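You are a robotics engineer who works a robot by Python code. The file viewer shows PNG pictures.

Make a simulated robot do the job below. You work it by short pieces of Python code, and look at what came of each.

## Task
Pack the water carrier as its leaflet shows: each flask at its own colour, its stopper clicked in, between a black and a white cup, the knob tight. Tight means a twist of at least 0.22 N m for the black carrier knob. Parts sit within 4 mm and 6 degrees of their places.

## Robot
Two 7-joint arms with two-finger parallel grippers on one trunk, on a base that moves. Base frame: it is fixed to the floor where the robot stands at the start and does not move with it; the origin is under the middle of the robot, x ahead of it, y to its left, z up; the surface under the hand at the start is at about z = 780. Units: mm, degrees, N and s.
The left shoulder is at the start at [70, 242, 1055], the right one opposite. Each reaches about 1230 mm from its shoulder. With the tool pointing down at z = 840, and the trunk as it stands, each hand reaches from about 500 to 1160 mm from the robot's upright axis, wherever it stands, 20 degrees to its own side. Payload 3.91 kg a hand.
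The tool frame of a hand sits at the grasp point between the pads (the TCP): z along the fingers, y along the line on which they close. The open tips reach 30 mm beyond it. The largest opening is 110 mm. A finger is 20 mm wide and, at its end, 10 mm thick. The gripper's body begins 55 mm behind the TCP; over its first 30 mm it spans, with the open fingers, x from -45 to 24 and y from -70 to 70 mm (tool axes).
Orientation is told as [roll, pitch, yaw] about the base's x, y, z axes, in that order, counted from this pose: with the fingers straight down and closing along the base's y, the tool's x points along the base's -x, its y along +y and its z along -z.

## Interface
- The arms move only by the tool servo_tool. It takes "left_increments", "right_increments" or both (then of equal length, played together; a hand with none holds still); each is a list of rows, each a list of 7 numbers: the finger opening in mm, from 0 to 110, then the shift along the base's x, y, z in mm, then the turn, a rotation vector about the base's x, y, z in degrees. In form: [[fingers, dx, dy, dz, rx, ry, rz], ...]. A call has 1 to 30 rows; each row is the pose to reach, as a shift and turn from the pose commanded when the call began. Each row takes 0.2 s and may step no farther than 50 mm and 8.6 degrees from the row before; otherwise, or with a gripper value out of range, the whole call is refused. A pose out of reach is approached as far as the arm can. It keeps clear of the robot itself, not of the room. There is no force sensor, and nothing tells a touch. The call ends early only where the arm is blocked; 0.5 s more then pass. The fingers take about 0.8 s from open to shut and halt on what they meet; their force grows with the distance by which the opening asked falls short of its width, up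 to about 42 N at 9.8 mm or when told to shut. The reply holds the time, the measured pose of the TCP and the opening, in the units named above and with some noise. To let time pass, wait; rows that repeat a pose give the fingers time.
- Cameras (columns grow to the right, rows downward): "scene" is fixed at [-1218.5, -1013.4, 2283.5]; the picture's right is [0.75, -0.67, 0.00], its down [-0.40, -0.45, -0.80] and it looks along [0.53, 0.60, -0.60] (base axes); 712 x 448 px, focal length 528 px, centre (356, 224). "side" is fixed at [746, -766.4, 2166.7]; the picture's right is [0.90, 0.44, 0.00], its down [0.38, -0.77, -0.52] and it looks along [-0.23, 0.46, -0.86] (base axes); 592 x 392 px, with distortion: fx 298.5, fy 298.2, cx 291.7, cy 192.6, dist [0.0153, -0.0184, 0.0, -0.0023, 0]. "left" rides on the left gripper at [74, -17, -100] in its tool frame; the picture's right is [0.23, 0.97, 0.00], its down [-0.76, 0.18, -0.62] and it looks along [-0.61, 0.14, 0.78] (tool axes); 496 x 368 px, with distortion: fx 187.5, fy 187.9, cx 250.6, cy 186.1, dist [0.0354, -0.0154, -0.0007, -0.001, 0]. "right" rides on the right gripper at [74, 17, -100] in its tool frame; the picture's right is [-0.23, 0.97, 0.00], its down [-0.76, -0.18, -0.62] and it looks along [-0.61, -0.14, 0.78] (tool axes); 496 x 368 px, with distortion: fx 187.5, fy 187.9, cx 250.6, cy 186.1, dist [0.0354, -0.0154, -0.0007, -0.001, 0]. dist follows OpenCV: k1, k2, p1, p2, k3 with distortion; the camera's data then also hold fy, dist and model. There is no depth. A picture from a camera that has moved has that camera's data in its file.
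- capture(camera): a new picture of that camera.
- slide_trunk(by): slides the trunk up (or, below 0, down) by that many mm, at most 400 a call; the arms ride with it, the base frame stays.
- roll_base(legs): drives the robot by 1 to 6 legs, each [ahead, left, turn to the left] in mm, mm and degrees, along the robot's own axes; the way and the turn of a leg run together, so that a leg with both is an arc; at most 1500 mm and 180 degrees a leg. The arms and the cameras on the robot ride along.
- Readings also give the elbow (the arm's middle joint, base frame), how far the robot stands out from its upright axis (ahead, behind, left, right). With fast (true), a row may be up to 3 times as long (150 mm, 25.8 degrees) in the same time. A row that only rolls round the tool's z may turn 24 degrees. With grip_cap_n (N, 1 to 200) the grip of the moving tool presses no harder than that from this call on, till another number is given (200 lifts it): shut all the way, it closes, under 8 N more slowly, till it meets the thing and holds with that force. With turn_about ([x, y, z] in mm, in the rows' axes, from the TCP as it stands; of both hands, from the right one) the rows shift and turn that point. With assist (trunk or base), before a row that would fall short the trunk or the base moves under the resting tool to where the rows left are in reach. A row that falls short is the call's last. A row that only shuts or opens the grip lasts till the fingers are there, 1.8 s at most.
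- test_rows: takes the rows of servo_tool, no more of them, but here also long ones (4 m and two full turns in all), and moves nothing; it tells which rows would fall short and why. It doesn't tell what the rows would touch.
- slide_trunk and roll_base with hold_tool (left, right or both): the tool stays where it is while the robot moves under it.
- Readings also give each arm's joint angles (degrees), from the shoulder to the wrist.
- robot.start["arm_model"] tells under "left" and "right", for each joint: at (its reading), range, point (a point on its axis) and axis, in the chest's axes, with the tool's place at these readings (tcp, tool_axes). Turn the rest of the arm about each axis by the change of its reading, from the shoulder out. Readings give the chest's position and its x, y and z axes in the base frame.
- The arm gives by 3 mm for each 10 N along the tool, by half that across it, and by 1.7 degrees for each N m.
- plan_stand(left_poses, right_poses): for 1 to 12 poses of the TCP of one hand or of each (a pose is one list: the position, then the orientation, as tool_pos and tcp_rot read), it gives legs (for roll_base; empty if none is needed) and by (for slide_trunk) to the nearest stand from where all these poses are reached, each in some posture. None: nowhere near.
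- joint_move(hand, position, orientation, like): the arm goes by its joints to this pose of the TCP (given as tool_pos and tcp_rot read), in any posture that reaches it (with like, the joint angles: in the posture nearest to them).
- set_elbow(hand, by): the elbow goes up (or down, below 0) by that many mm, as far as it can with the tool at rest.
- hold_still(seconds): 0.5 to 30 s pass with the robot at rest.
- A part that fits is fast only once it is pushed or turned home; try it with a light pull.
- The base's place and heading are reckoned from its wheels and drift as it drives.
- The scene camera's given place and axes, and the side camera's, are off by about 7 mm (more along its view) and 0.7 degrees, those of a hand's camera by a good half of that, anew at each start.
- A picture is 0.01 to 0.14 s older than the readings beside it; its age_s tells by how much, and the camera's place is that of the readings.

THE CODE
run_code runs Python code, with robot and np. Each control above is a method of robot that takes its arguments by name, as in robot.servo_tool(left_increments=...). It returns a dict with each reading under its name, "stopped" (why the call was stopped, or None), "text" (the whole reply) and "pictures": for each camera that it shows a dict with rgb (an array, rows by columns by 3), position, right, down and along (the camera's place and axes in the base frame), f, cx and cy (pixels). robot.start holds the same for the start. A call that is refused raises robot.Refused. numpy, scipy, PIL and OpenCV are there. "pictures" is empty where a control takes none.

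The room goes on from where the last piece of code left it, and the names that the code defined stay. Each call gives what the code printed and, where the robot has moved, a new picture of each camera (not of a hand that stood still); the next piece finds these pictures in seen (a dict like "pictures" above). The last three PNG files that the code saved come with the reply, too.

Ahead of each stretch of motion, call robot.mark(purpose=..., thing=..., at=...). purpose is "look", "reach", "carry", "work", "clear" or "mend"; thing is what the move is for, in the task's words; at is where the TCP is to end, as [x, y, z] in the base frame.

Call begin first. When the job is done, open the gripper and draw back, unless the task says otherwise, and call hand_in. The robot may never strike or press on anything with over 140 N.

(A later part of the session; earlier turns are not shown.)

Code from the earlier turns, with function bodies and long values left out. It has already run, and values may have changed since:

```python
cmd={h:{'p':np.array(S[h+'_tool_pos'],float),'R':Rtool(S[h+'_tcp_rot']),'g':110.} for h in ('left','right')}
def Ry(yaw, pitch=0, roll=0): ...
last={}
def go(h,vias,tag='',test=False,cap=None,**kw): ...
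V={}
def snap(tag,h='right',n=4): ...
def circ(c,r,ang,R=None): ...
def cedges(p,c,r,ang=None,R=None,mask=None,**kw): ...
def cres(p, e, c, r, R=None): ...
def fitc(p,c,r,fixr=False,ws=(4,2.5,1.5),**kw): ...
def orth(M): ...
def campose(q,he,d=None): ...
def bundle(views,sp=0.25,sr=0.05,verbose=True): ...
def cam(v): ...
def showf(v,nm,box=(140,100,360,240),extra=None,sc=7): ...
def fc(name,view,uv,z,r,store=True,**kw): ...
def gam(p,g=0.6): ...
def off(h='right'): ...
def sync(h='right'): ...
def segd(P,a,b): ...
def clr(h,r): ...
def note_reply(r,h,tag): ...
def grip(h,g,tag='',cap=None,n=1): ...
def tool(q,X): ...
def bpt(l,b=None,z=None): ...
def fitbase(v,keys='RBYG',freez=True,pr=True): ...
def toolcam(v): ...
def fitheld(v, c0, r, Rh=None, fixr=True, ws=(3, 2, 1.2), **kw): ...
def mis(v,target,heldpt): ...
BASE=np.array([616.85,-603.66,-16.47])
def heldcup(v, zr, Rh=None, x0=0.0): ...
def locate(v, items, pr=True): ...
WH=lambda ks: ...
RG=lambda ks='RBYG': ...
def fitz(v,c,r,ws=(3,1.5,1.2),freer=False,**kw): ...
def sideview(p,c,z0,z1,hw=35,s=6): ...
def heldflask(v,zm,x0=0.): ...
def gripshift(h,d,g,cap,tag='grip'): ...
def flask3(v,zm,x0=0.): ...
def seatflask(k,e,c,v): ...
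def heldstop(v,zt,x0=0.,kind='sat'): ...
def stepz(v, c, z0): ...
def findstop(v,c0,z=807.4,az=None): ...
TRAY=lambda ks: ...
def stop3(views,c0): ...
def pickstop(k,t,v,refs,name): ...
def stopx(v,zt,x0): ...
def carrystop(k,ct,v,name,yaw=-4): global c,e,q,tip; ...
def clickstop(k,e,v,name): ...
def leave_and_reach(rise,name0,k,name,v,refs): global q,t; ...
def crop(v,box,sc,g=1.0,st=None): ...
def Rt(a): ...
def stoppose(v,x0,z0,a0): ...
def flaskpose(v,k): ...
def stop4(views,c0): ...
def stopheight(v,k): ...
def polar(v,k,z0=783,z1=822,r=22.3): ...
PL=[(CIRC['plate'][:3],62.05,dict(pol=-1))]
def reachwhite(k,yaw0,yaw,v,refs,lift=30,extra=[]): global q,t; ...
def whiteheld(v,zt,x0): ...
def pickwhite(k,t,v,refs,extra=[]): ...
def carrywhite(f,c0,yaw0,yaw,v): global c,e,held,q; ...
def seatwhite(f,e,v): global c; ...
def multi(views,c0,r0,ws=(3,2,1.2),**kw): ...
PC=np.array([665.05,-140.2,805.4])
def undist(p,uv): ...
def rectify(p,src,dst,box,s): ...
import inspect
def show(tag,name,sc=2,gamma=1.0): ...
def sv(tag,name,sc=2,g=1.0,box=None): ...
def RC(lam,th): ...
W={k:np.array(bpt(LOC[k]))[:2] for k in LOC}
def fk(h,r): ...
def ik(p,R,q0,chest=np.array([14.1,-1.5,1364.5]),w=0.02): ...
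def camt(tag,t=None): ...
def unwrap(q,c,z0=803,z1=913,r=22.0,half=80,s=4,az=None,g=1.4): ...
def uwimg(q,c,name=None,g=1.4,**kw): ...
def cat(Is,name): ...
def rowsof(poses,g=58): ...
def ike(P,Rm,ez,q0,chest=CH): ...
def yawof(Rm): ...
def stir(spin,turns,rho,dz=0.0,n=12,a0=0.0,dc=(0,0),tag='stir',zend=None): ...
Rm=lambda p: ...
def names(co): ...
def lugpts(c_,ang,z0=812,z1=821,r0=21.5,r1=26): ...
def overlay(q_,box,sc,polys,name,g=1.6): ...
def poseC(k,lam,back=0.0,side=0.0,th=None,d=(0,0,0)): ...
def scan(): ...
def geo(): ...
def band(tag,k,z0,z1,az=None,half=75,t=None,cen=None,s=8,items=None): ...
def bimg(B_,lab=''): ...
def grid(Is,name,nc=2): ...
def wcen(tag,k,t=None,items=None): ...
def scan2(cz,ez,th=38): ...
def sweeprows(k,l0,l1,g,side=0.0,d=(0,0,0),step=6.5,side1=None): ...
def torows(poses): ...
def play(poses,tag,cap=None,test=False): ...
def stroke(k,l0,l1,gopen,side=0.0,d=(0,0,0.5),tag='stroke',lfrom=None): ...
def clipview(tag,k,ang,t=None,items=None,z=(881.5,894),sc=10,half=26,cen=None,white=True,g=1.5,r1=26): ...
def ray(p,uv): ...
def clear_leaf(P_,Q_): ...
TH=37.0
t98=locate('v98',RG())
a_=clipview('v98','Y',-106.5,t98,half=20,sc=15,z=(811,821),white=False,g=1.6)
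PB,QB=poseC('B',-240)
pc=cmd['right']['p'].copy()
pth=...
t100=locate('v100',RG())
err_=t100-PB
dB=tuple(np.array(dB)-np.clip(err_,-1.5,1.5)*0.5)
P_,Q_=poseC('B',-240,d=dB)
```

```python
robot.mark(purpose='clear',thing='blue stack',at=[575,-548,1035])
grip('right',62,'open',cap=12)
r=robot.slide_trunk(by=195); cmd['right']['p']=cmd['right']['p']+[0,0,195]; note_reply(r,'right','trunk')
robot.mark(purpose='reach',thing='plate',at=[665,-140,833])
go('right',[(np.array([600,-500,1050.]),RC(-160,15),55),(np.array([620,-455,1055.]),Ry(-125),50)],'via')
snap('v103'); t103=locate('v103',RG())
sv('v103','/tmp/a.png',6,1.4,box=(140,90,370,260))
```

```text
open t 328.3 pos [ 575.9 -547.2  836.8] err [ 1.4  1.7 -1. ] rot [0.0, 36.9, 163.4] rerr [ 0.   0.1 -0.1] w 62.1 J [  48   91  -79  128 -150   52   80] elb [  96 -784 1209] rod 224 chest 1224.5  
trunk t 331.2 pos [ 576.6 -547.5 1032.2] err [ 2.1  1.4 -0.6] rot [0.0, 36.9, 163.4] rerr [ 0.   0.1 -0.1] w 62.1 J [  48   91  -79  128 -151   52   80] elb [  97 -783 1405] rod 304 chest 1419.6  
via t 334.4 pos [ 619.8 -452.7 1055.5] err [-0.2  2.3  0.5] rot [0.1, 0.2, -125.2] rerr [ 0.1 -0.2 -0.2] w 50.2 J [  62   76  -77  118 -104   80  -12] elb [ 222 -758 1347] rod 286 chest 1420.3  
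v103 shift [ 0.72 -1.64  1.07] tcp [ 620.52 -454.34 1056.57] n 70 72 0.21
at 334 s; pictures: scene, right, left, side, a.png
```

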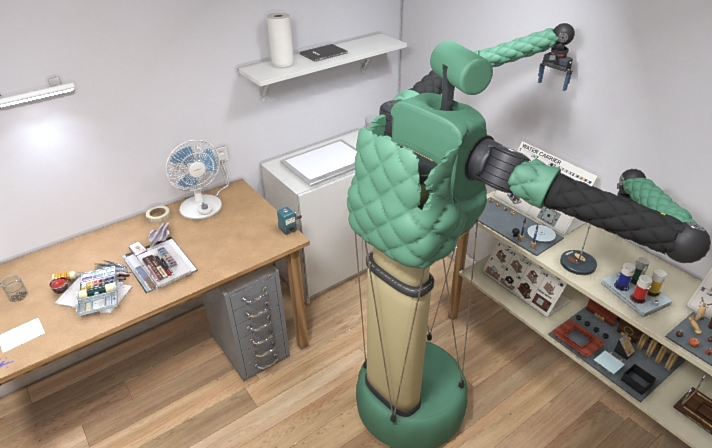

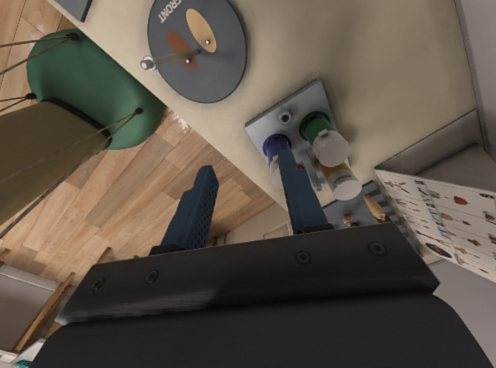

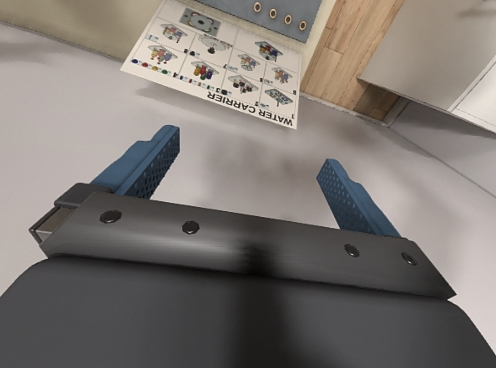

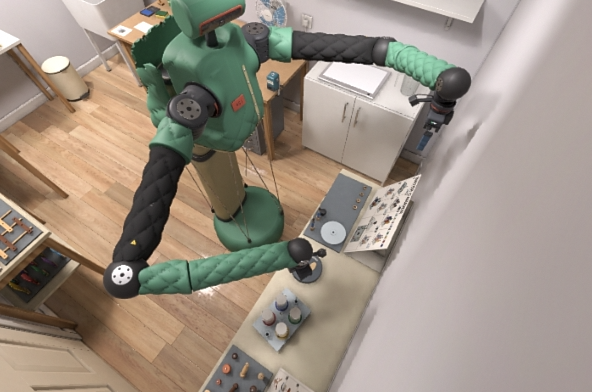

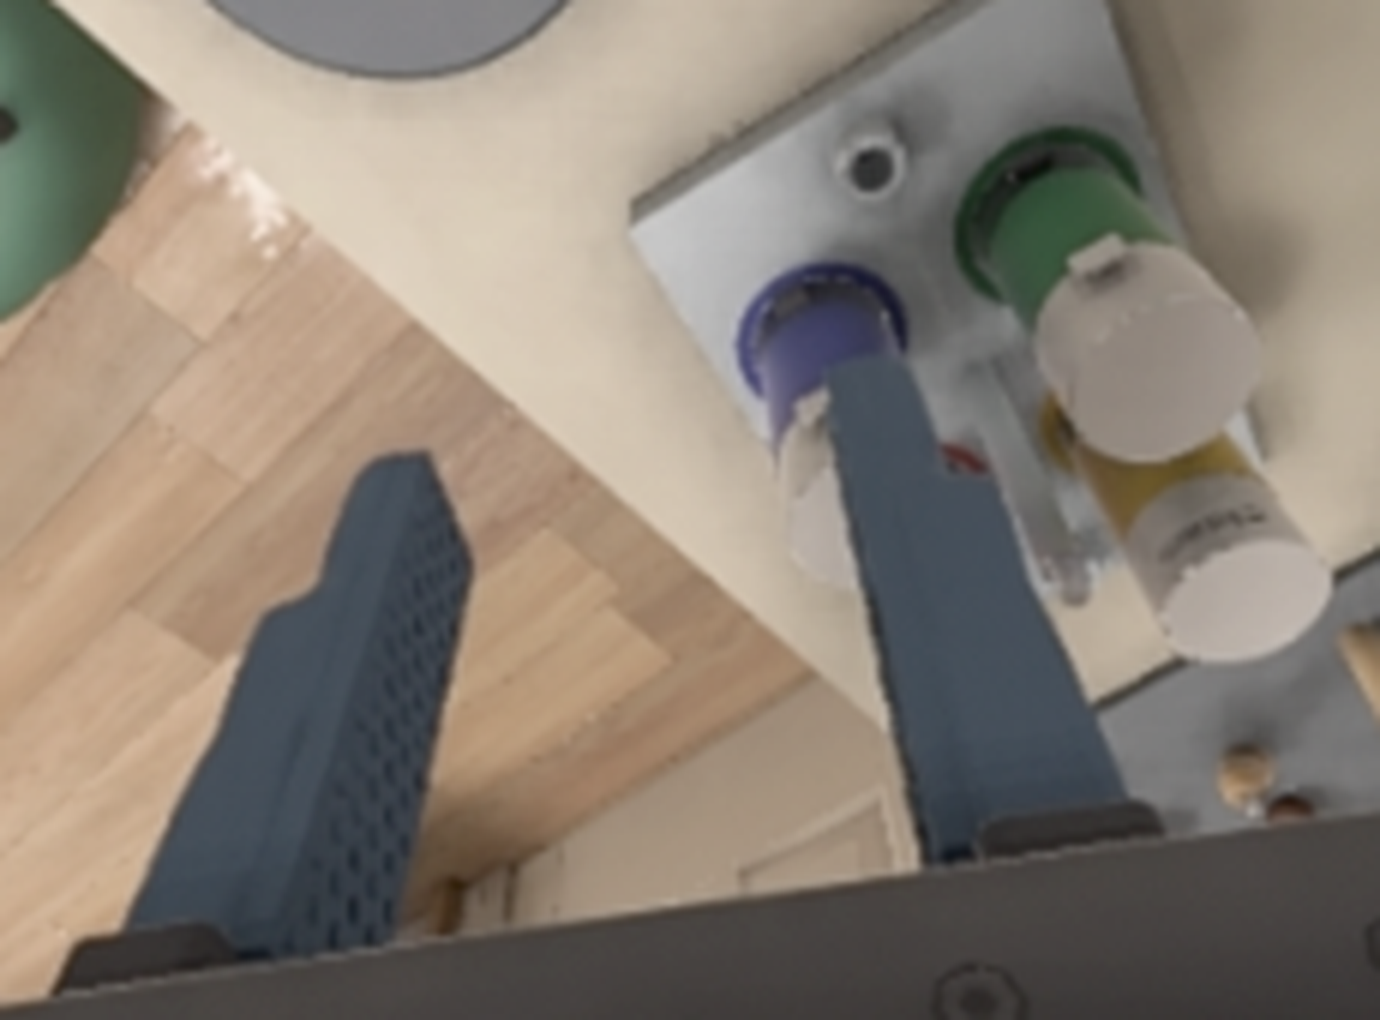

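```python
grid([clipview('v103','B',73.5,t103,half=14,sc=20,z=(880,891),cen=W['B']),clipview('v103','B',73.5,t103,half=14,sc=20,z=(811,821),white=False,g=2.0),
      clipview('v103','G',73.5,t103,half=14,sc=20,z=(880,891)),clipview('v103','G',73.5,t103,half=14,sc=20,z=(811,821),white=False,g=2.0)],'/tmp/a.png',2)
L=[]
for tg,k_,az in [('v102','R',73.5),('v103','Y',73.5),('v99','R',73.5),('v96','G',-106.5),('v94','G',-106.5),('v101','R',73.5)]:
    c_,rms,t=wcen(tg,k_)
    print(tg,k_,(c_[:2]-W[k_]).round(1),round(rms,2))
    L.append(bimg(band(tg,k_,886,911,az=az,t=t,cen=c_[:2]),tg+k_))
L.append(bimg(band('v100','R',802,825,az=73.5,t=t100),'v100R'))
grid(L,'/tmp/b.png')
```

```text
v102 R [ 0.  -0.7] 9
v103 Y [-0.8 -4.2] 0.25
v99 R [-2.1 -0.5] 0.31
v96 G [-1.3 -0.2] 0.26
v94 G [-0.3 -0.8] 0.2
v101 R [-0.8  0.7] 0.19
at 334 s; pictures: a.png, b.png
```

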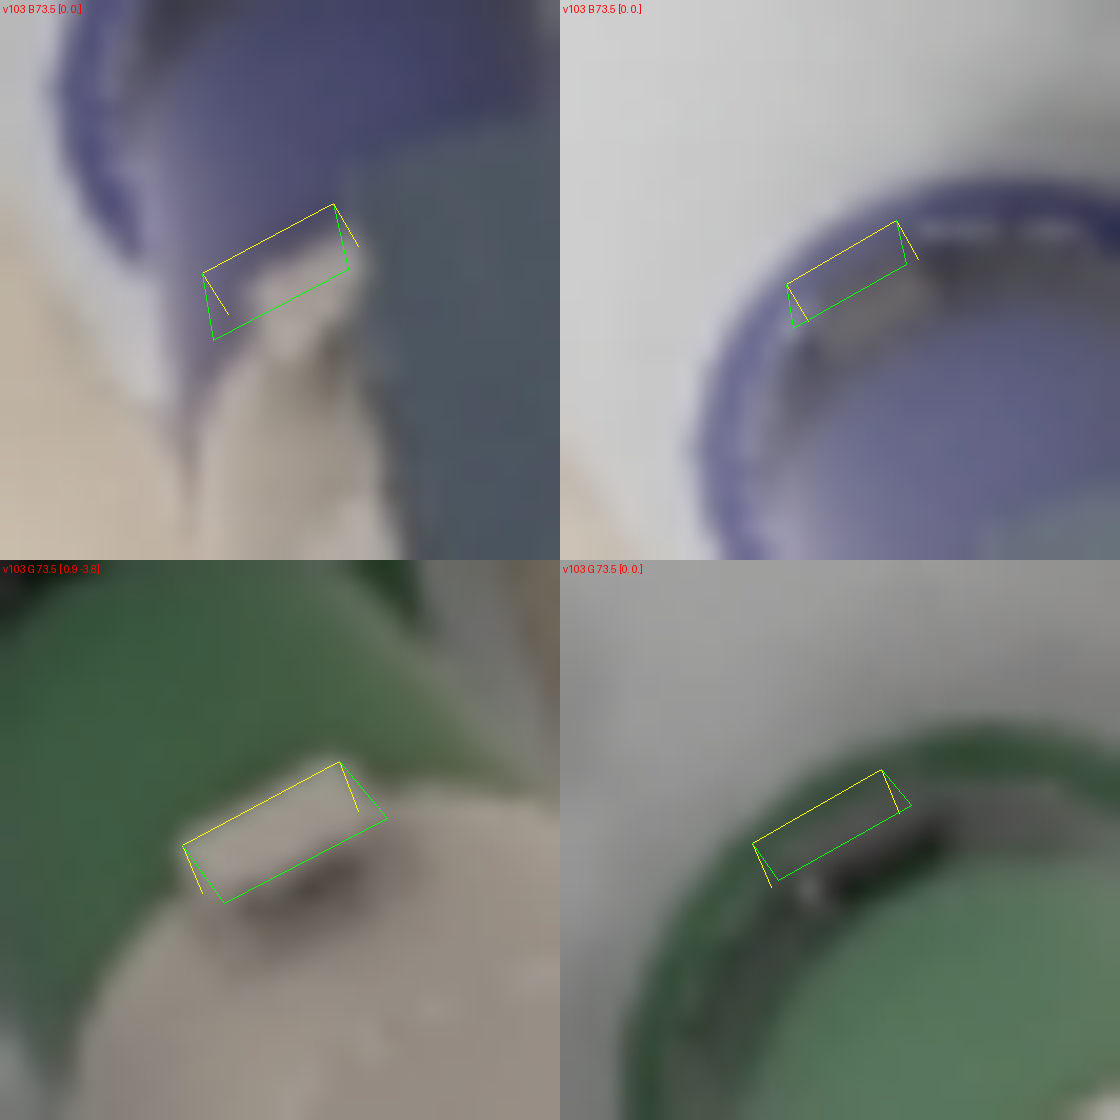

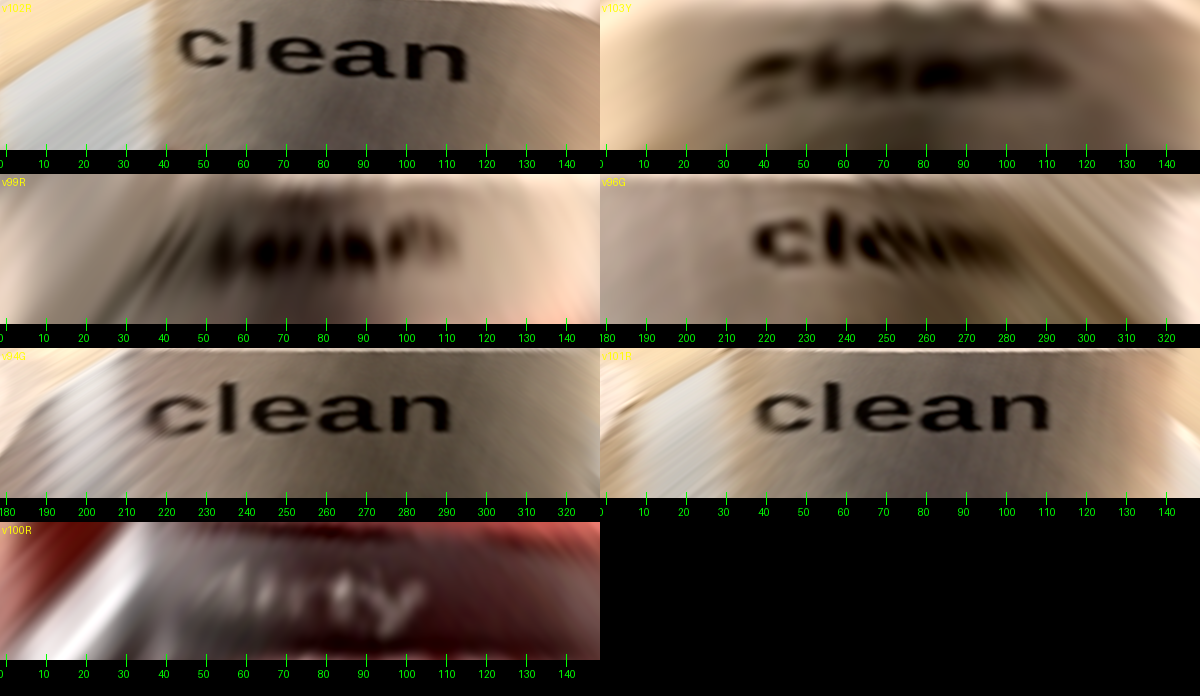

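```python
print(PL, PC)
pth=[(np.array([640,-300,1062.]),Ry(-100),44),(np.array([660,-170,1020.]),Ry(-72),40),(np.array([665,-141.5,920.]),Ry(-65),39),(np.array([664.8,-142,848.]),Ry(-65),39)]
go('right',pth,'hoverP')
snap('v104'); t104=locate('v104',PL)
sv('v104','/tmp/a.png',2.5,1.3)
```

```text
[(array([ 665.13688666, -140.38658035,  801.72926678]), 62.05, {'pol': -1})] [ 665.05 -140.2   805.4 ]
hoverP t 338.3 pos [ 664.6 -138.8  849.1] err [-0.2  3.2  1.1] rot [0.3, 0.1, -65.1] rerr [ 0.2 -0.2 -0.1] w 39.7 J [  58   41  -90  104 -120   75  -48] elb [ 437 -572 1187] rod 124 chest 1418.4  
v104 shift [-0.13  0.05  0.17] tcp [ 664.47 -138.75  849.27] n 53 53 0.21
at 338 s; pictures: scene, right, side, a.png
```

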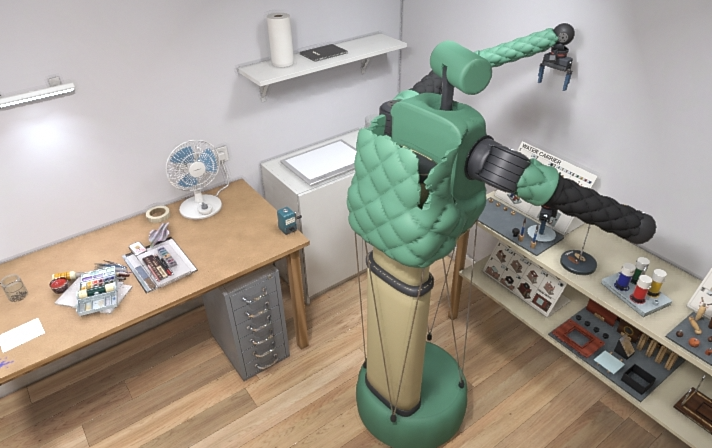

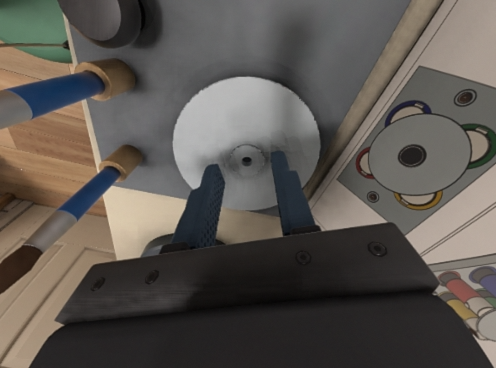

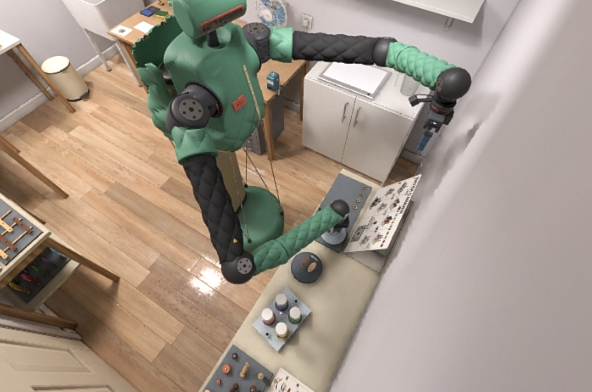

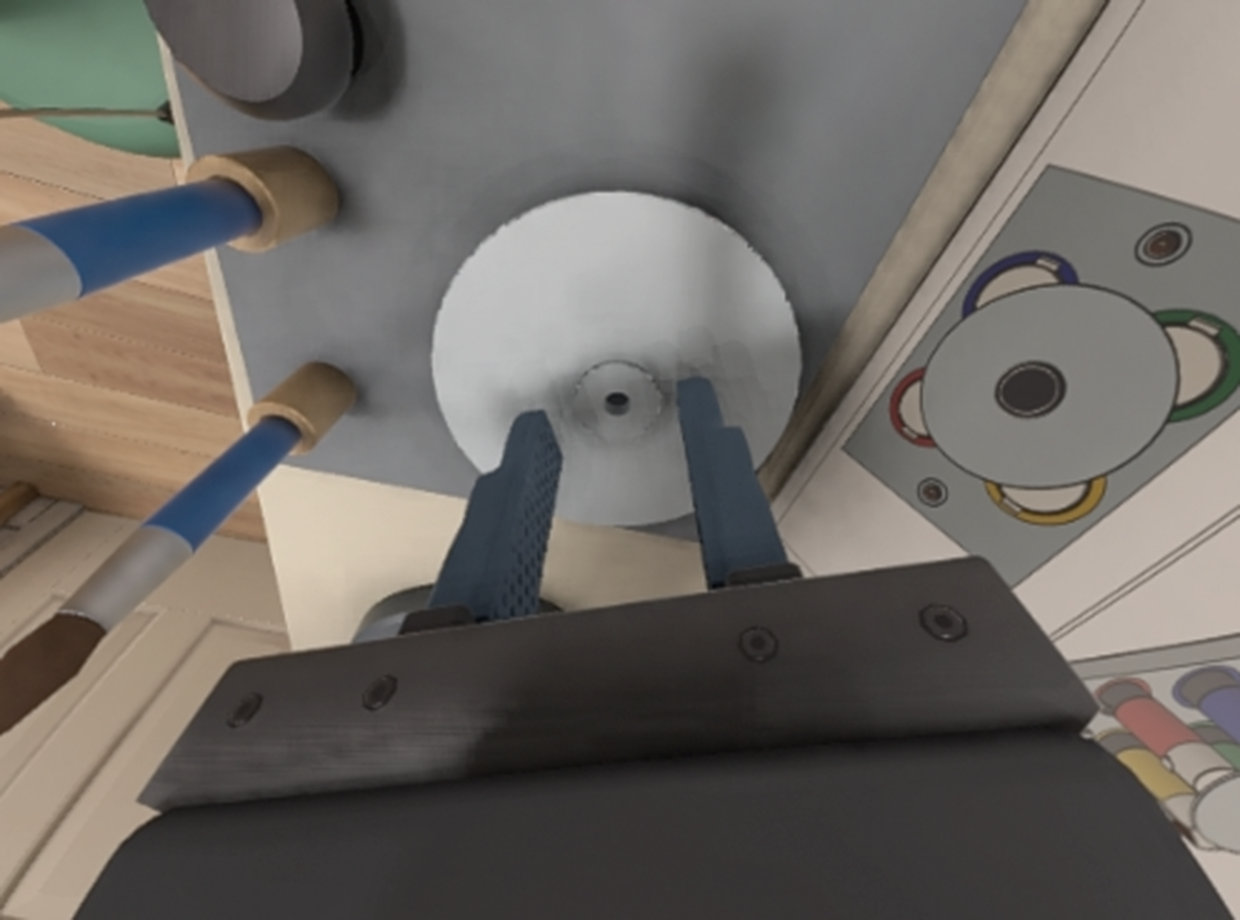

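```python
go('right',[(np.array([665.2,-141.8,831.0]),None,None)],'downP')
snap('v105'); t105=locate('v105',PL)
qt=toolcam('v105')
def heldplate(tag,z=30.5):
    qt=toolcam(tag)
    c1,r1,E1,rms1=fitc(qt,np.array([0,0,z+0.8]),62.05,fixr=True,ws=(8,4,2,1.5),pol=-1)
    return c1,r1,rms1
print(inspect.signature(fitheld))
print(tool(V['v105'],np.array([[665.05,-140.2,805.4]])+ (V['v105']['tcp']-t105)))
sv('v105','/tmp/a.png',8,1.3,box=(180,120,320,220))
```

```text
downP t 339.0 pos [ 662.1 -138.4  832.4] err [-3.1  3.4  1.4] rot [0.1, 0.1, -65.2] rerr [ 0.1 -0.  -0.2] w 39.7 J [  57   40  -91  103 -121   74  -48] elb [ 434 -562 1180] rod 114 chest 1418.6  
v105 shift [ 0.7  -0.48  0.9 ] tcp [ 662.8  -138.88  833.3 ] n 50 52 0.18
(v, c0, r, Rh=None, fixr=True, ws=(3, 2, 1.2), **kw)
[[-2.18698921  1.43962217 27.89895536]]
at 339 s; pictures: scene, right, side, a.png
```

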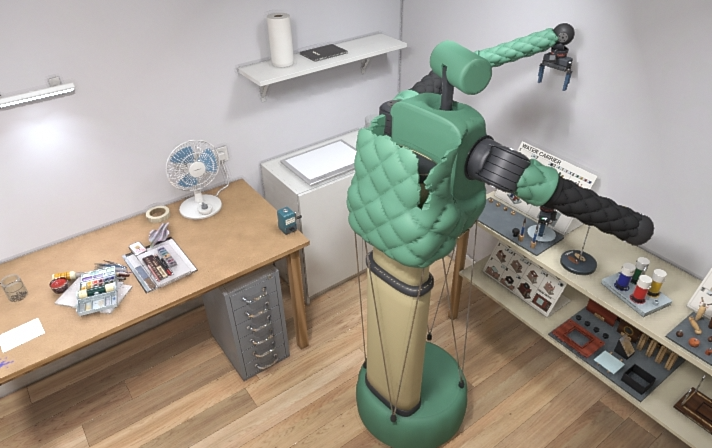

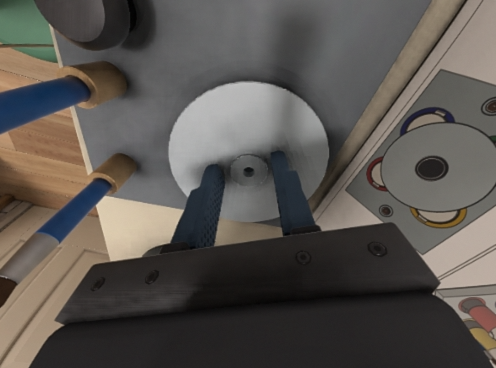

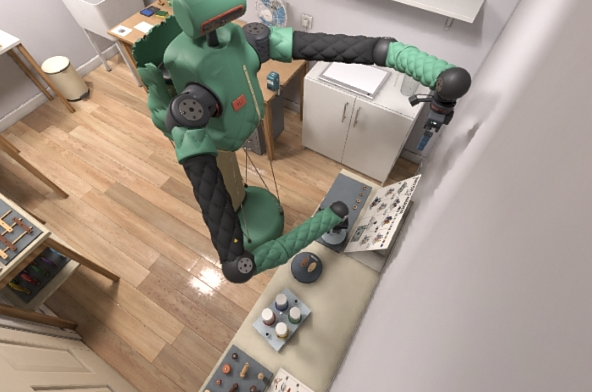

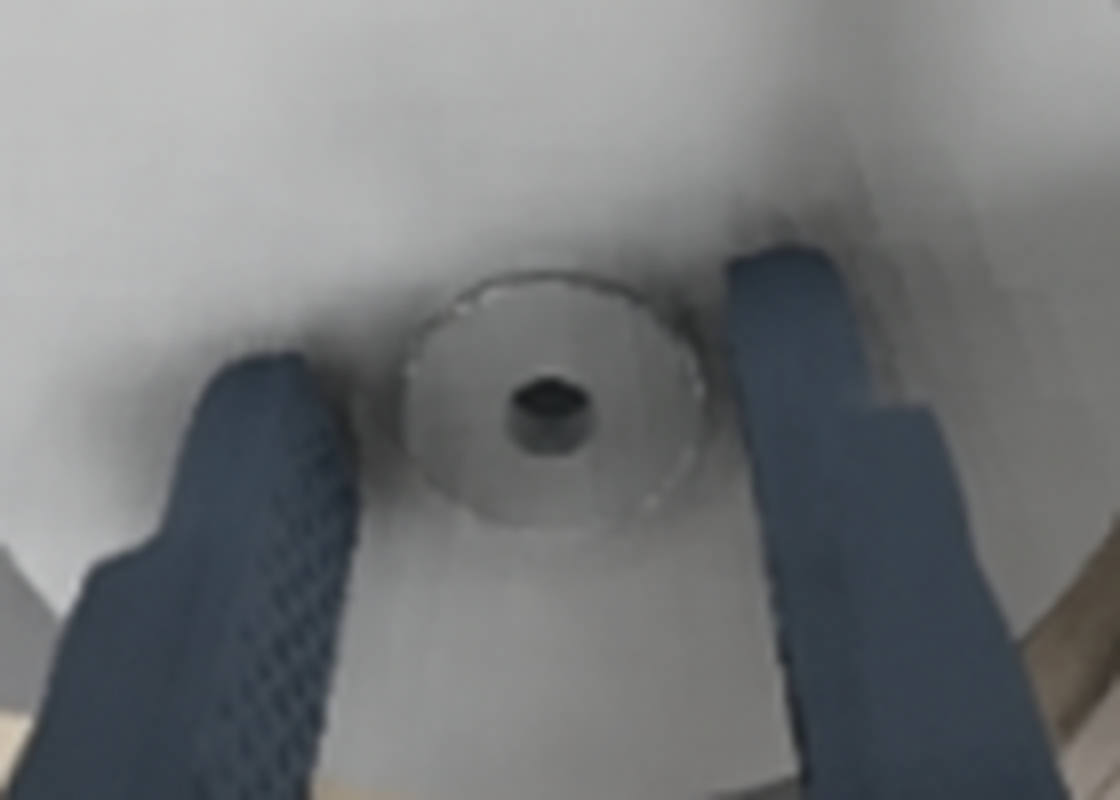

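```python
pc=cmd['right']['p'].copy(); Qc=cmd['right']['R'].copy()
play([(pc+[0,0,-1.0],Qc,39),(pc+[0,0,-1.0],Qc,0)],'gripP',cap=200)
snap('v106')
robot.mark(purpose='carry',thing='plate',at=[616.9,-603.7,945])
if 26<last['right'][2]<32:
    go('right',[(pc+[0,0,20],None,None)],'liftP')
snap('v107')
for tg in ('v106','v107'):
    print(tg,heldplate(tg))
sv('v107','/tmp/a.png',2.5,1.3)
```

```text
gripP t 339.7 pos [ 664.8 -139.6  832.4] err [-0.4  2.2  2.4] rot [0.0, 0.2, -65.2] rerr [ 0.2  0.1 -0.2] w 28.5 J [  57   40  -91  102 -121   74  -48] elb [ 434 -562 1180] rod 114 chest 1418.7  
liftP t 340.4 pos [ 667.4 -140.3  852.7] err [2.2 1.5 1.7] rot [0.0, 0.2, -65.2] rerr [ 0.2  0.1 -0.2] w 28.5 J [  58   41  -90  104 -120   76  -48] elb [ 438 -568 1188] rod 125 chest 1418.6  
v106 (array([-1.89929588,  0.15806465, 31.3       ]), 62.05, np.float64(0.20427727266320603))
v107 (array([-1.82914337,  0.20655616, 31.3       ]), 62.05, np.float64(0.24211116077855363))
at 340 s; pictures: scene, right, side, a.png
```

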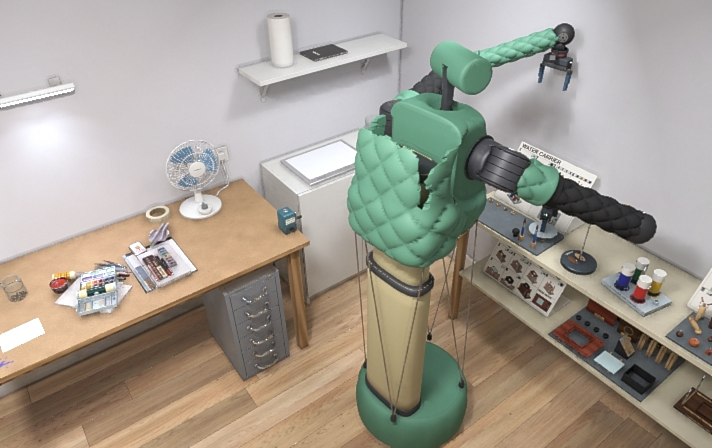

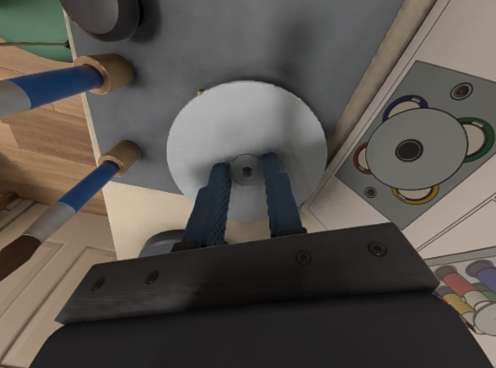

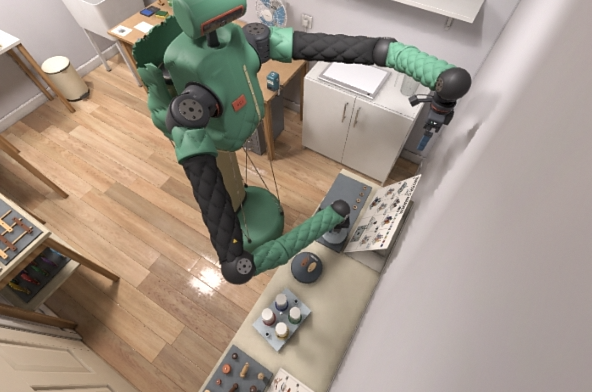

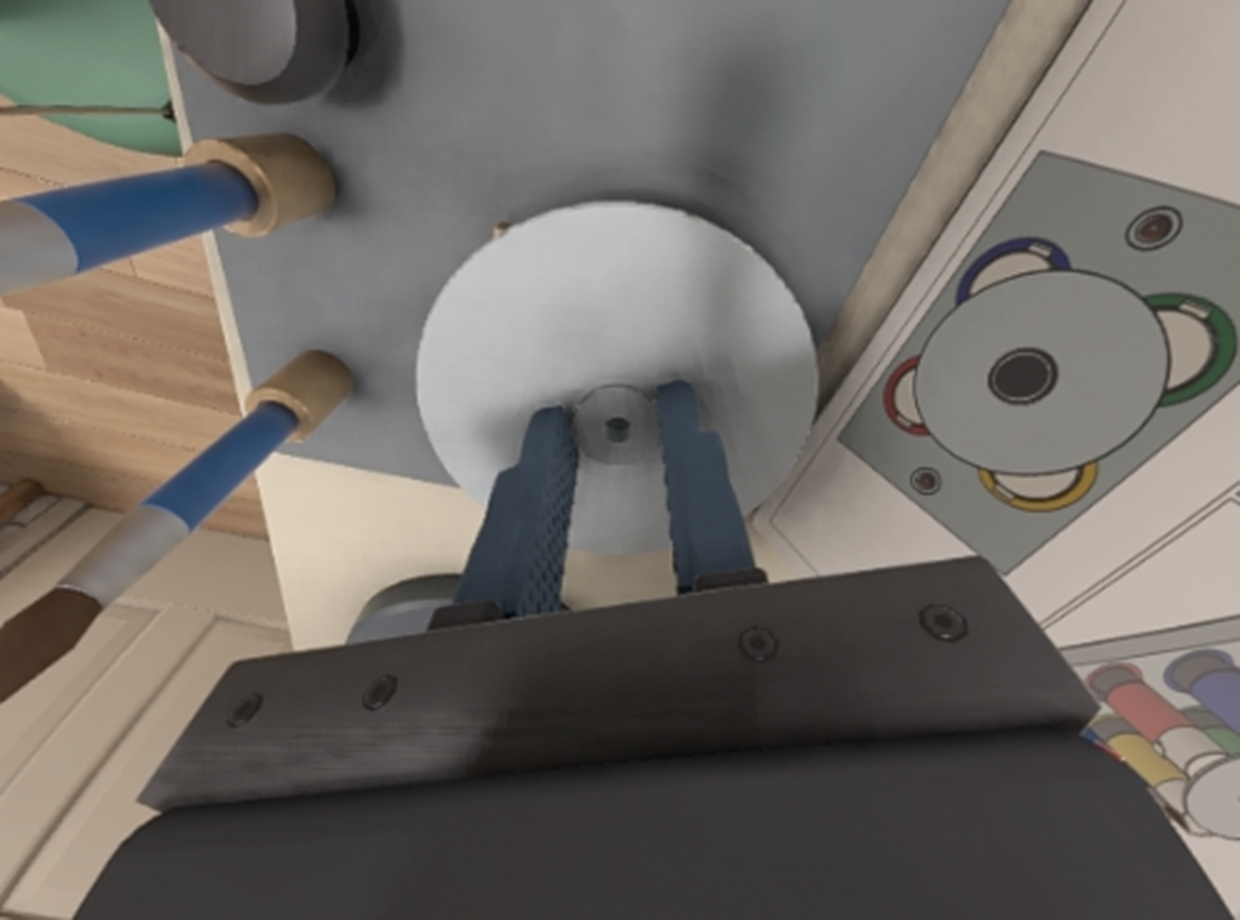

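```python
POST=np.array(BASE[:2],float); HP=np.array([-1.85,0.2,31.3])
Qp=Ry(-106.5); tgt=np.r_[POST,0]-Qp@HP*[1,1,0]
pth=[(np.array([667,-142,930.]),None,None),(np.array([660,-190,1060.]),Ry(-70),None),(np.array([635,-440,1072.]),Ry(-95),None),(tgt+[2,25,1030],Ry(-105),None),(tgt+[0,-1.5,968],Qp,None)]
go('right',pth,'hoverPost',vmax=38)
snap('v108'); t108=locate('v108',RG('BG')); print(heldplate('v108'))
print('want',tgt.round(1))
sv('v108','/tmp/a.png',2.5,1.3)
```

```text
hoverPost t 344.8 pos [ 620.3 -602.7  967.1] err [ 3.1  0.6 -0.9] rot [0.2, -0.1, -106.3] rerr [-0.2 -0.2  0.2] w 28.5 J [  56   80  -81  105 -103   68  -47] elb [ 175 -768 1358] rod 303 chest 1421.1  
v108 shift [-1.27 -0.08  0.36] tcp [ 619.03 -602.78  967.46] n 27 27 0.23
(array([-1.57054643,  0.0545214 , 31.3       ]), 62.05, np.float64(0.24506070895268306))
want [ 617.2 -601.8    0. ]
at 345 s; pictures: scene, right, side, a.png
```

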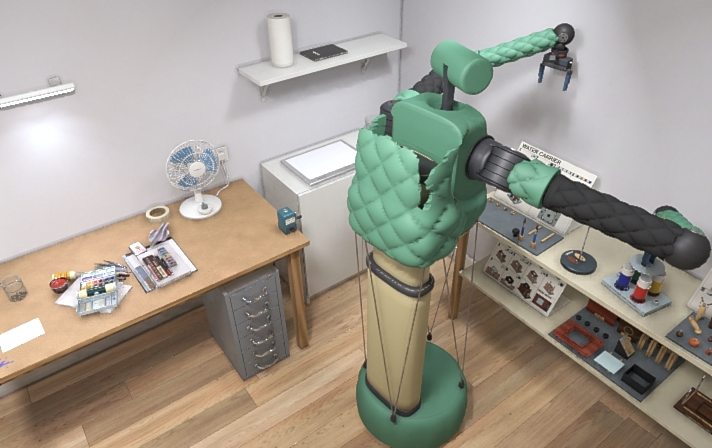

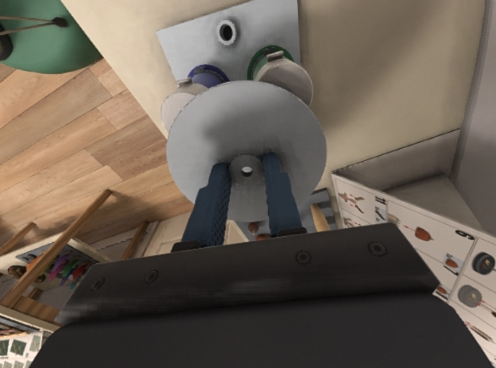

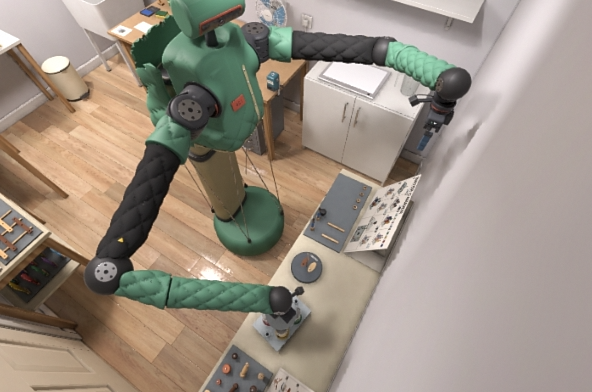

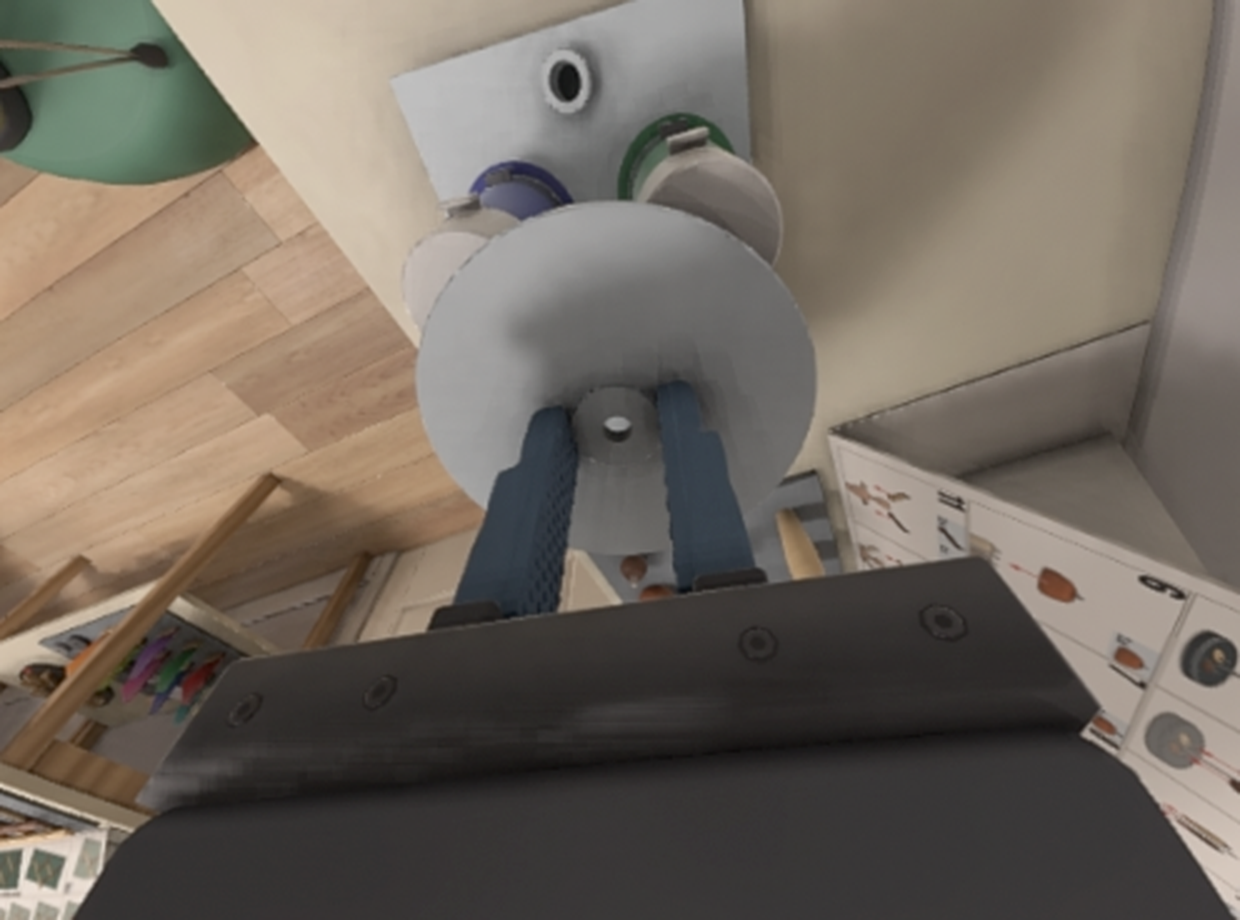

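```python
for tg in ('v106','v107','v108'):
    qt=toolcam(tg)
    c1,r1,E1,rms1=fitc(qt,np.array([-1.8,0,31.3]),62.05,ws=(3,2,1.5),pol=-1)
    print(tg,c1.round(2),round(r1,2),round(rms1,2),len(E1[0]) if isinstance(E1,tuple) else len(E1))
# sockets from the near top-down views
SL0=np.array([641.3,-519.4,820.]); SR0=np.array([591.7,-687.8,820.])
for tg,S0 in [('v89',SL0),('v90',SL0),('v91',SL0),('v92',SL0),('v88',SL0),('v96',SL0),('v103',SL0),('v108',SL0),('v98',SR0),('v93',SR0),('v13',SR0),('v12',SR0),('v79',SR0),('v29',SR0)]:
    t=locate(tg,RG(),pr=False); q_=camt(tg,t)
    c1,r1,E1,rms1=fitc(q_,S0,6.5,ws=(3,2,1.2),pol=1)
    print(tg,c1.round(2),round(r1,2),round(rms1,2),'cam',(q_['position']-S0).round(0))
```

```text
v106 [-1.84  0.17 31.3 ] 61.99 0.19 50
v107 [-1.73  0.23 31.3 ] 61.96 0.23 41
v108 [-1.87  0.25 31.3 ] 62.16 0.34 30
v89 [ 641.29 -519.45  820.  ] 6.34 0.08 cam [ 50. -45. 139.]
v90 [ 642.96 -519.1   820.  ] 6.33 0.05 cam [ 42. -33. 140.]
v91 [ 641.55 -519.43  820.  ] 6.29 0.06 cam [ 39. -32. 138.]
v92 [ 641.7  -519.73  820.  ] 6.39 0.07 cam [ 40. -32. 141.]
v88 [ 642.22 -519.47  820.  ] 6.09 0.05 cam [ 51. -43. 258.]
v96 [ 640.79 -520.17  820.  ] 6.13 0.07 cam [ -57. -131.  259.]
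v103 [ 642.66 -521.83  820.  ] 6.16 0.08 cam [ 42. 114. 334.]
v108 [ 640.76 -519.8   820.  ] 6.34 0.07 cam [ 19. -15. 244.]
v98 [ 592.09 -686.92  820.  ] 6.46 0.07 cam [-44.  40. 140.]
v93 [ 592.39 -688.05  820.  ] 6.07 0.05 cam [ 78.  53. 256.]
v13 [ 591.76 -689.42  820.  ] 6.52 0.08 cam [ 59.  78. 116.]
v12 [ 592.52 -689.05  820.  ] 6.41 0.07 cam [ 59.  77. 142.]
v79 [ 590.33 -687.84  820.  ] 6.08 0.11 cam [-100.   87.  301.]
v29 [ 591.6  -688.72  820.  ] 6.32 0.09 cam [ 39. 114. 198.]
at 345 s; pictures: none, as the robot has not moved
```

```python
SL=np.array([641.5,-519.5,820.]); SR=np.array([592.15,-687.75,820.])
def locP(tag):
    t1=locate(tag,RG('BG')+[(SL,6.33,dict(pol=1))],pr=False)
    q_=camt(tag,t1); c1=fitc(q_,SL,6.33,fixr=True,ws=(3,2,1.2),pol=1)[0]
    hp=heldplate(tag)[0]; hole=t1+V[tag]['R']@hp
    print(tag,'tcp',t1.round(2),'reading',V[tag]['tcp'].round(1),'socket res',(c1-SL).round(2),'plate',hp.round(2),'hole-post',(hole[:2]-POST).round(2),'top z',round(t1[2]-30.3,1))
    return t1,hole[:2]-POST
locP('v108')
pc=cmd['right']['p'].copy()
go('right',[(pc+[0,0,-6.5],None,None)],'lowP')
snap('v109'); t109,e_=locP('v109')
q_=camt('v109',t109)
tip=circ(np.r_[POST,925.3],3,np.arange(0,361,15))
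cat([overlay(q_,(232,156,262,186),24,[],None,g=1.3),overlay(q_,(232,156,262,186),24,[(tip,(0,255,0))],None,g=1.3)],'/tmp/a.png')
```

```text
v108 tcp [ 618.38 -602.48  966.16] reading [ 620.3 -602.7  967.1] socket res [-1.82  0.15  0.  ] plate [-1.57  0.05 31.3 ] hole-post [ 1.24 -0.42] top z 935.9
lowP t 345.5 pos [ 619.8 -602.4  960.7] err [ 2.6  0.9 -0.8] rot [0.2, -0.1, -106.3] rerr [-0.2 -0.2  0.2] w 28.5 J [  56   80  -81  105 -103   68  -47] elb [ 180 -769 1356] rod 299 chest 1421.1  
v109 tcp [ 619.23 -601.73  960.3 ] reading [ 619.8 -602.4  960.7] socket res [-0.52  0.64  0.  ] plate [-1.78  0.17 31.3 ] hole-post [2.13 0.09] top z 930.0
at 345 s; pictures: scene, right, side, a.png
```

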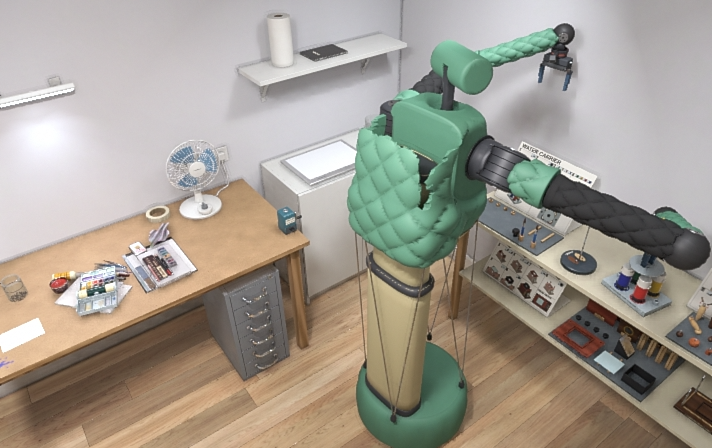

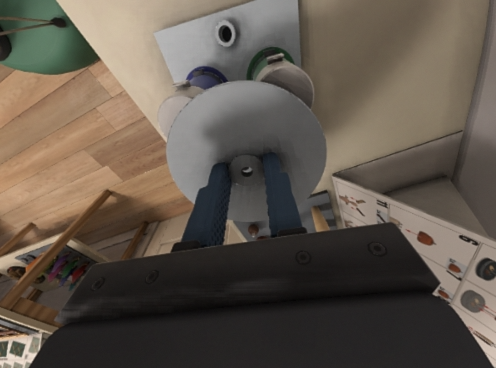

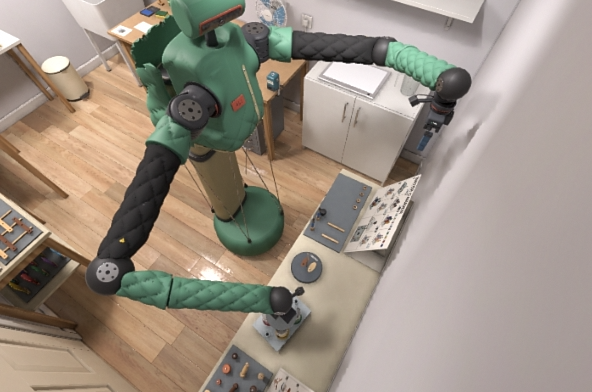

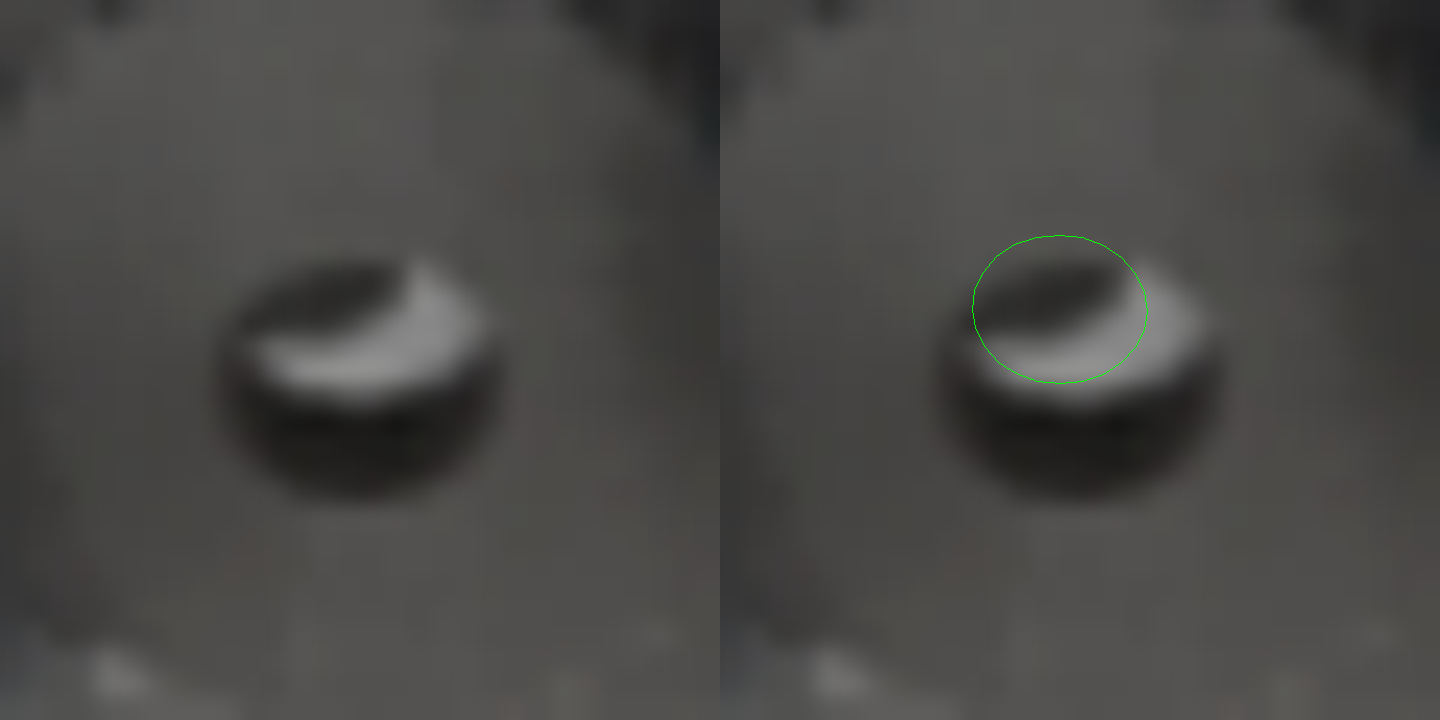

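```python
pc=cmd['right']['p'].copy(); Qc=cmd['right']['R'].copy()
play([(pc+[-1.4,0,0],Qc,0),(pc+[-1.4,0,-1.0],Qc,0),(pc+[-1.4,0,-2.5],Qc,0)],'enter')
snap('v110'); t110,e_=locP('v110')
q_=camt('v110',t110)
cat([overlay(q_,(232,156,262,186),24,[],None,g=1.3),overlay(q_,(232,156,262,186),24,[(tip,(0,255,0))],None,g=1.3)],'/tmp/a.png')
```

```text
enter t 346.5 pos [ 616.9 -601.4  959.1] err [1.1 1.9 0.1] rot [0.2, -0.1, -106.3] rerr [-0.2 -0.2  0.2] w 28.5 J [  56   80  -81  105 -103   67  -47] elb [ 179 -771 1354] rod 296 chest 1421.1  
v110 tcp [ 616.14 -601.44  957.52] reading [ 616.9 -601.4  959.1] socket res [-0.63 -0.15  0.  ] plate [-1.67  0.14 31.3 ] hole-post [-0.95  0.49] top z 927.2
at 347 s; pictures: scene, right, side, a.png
```

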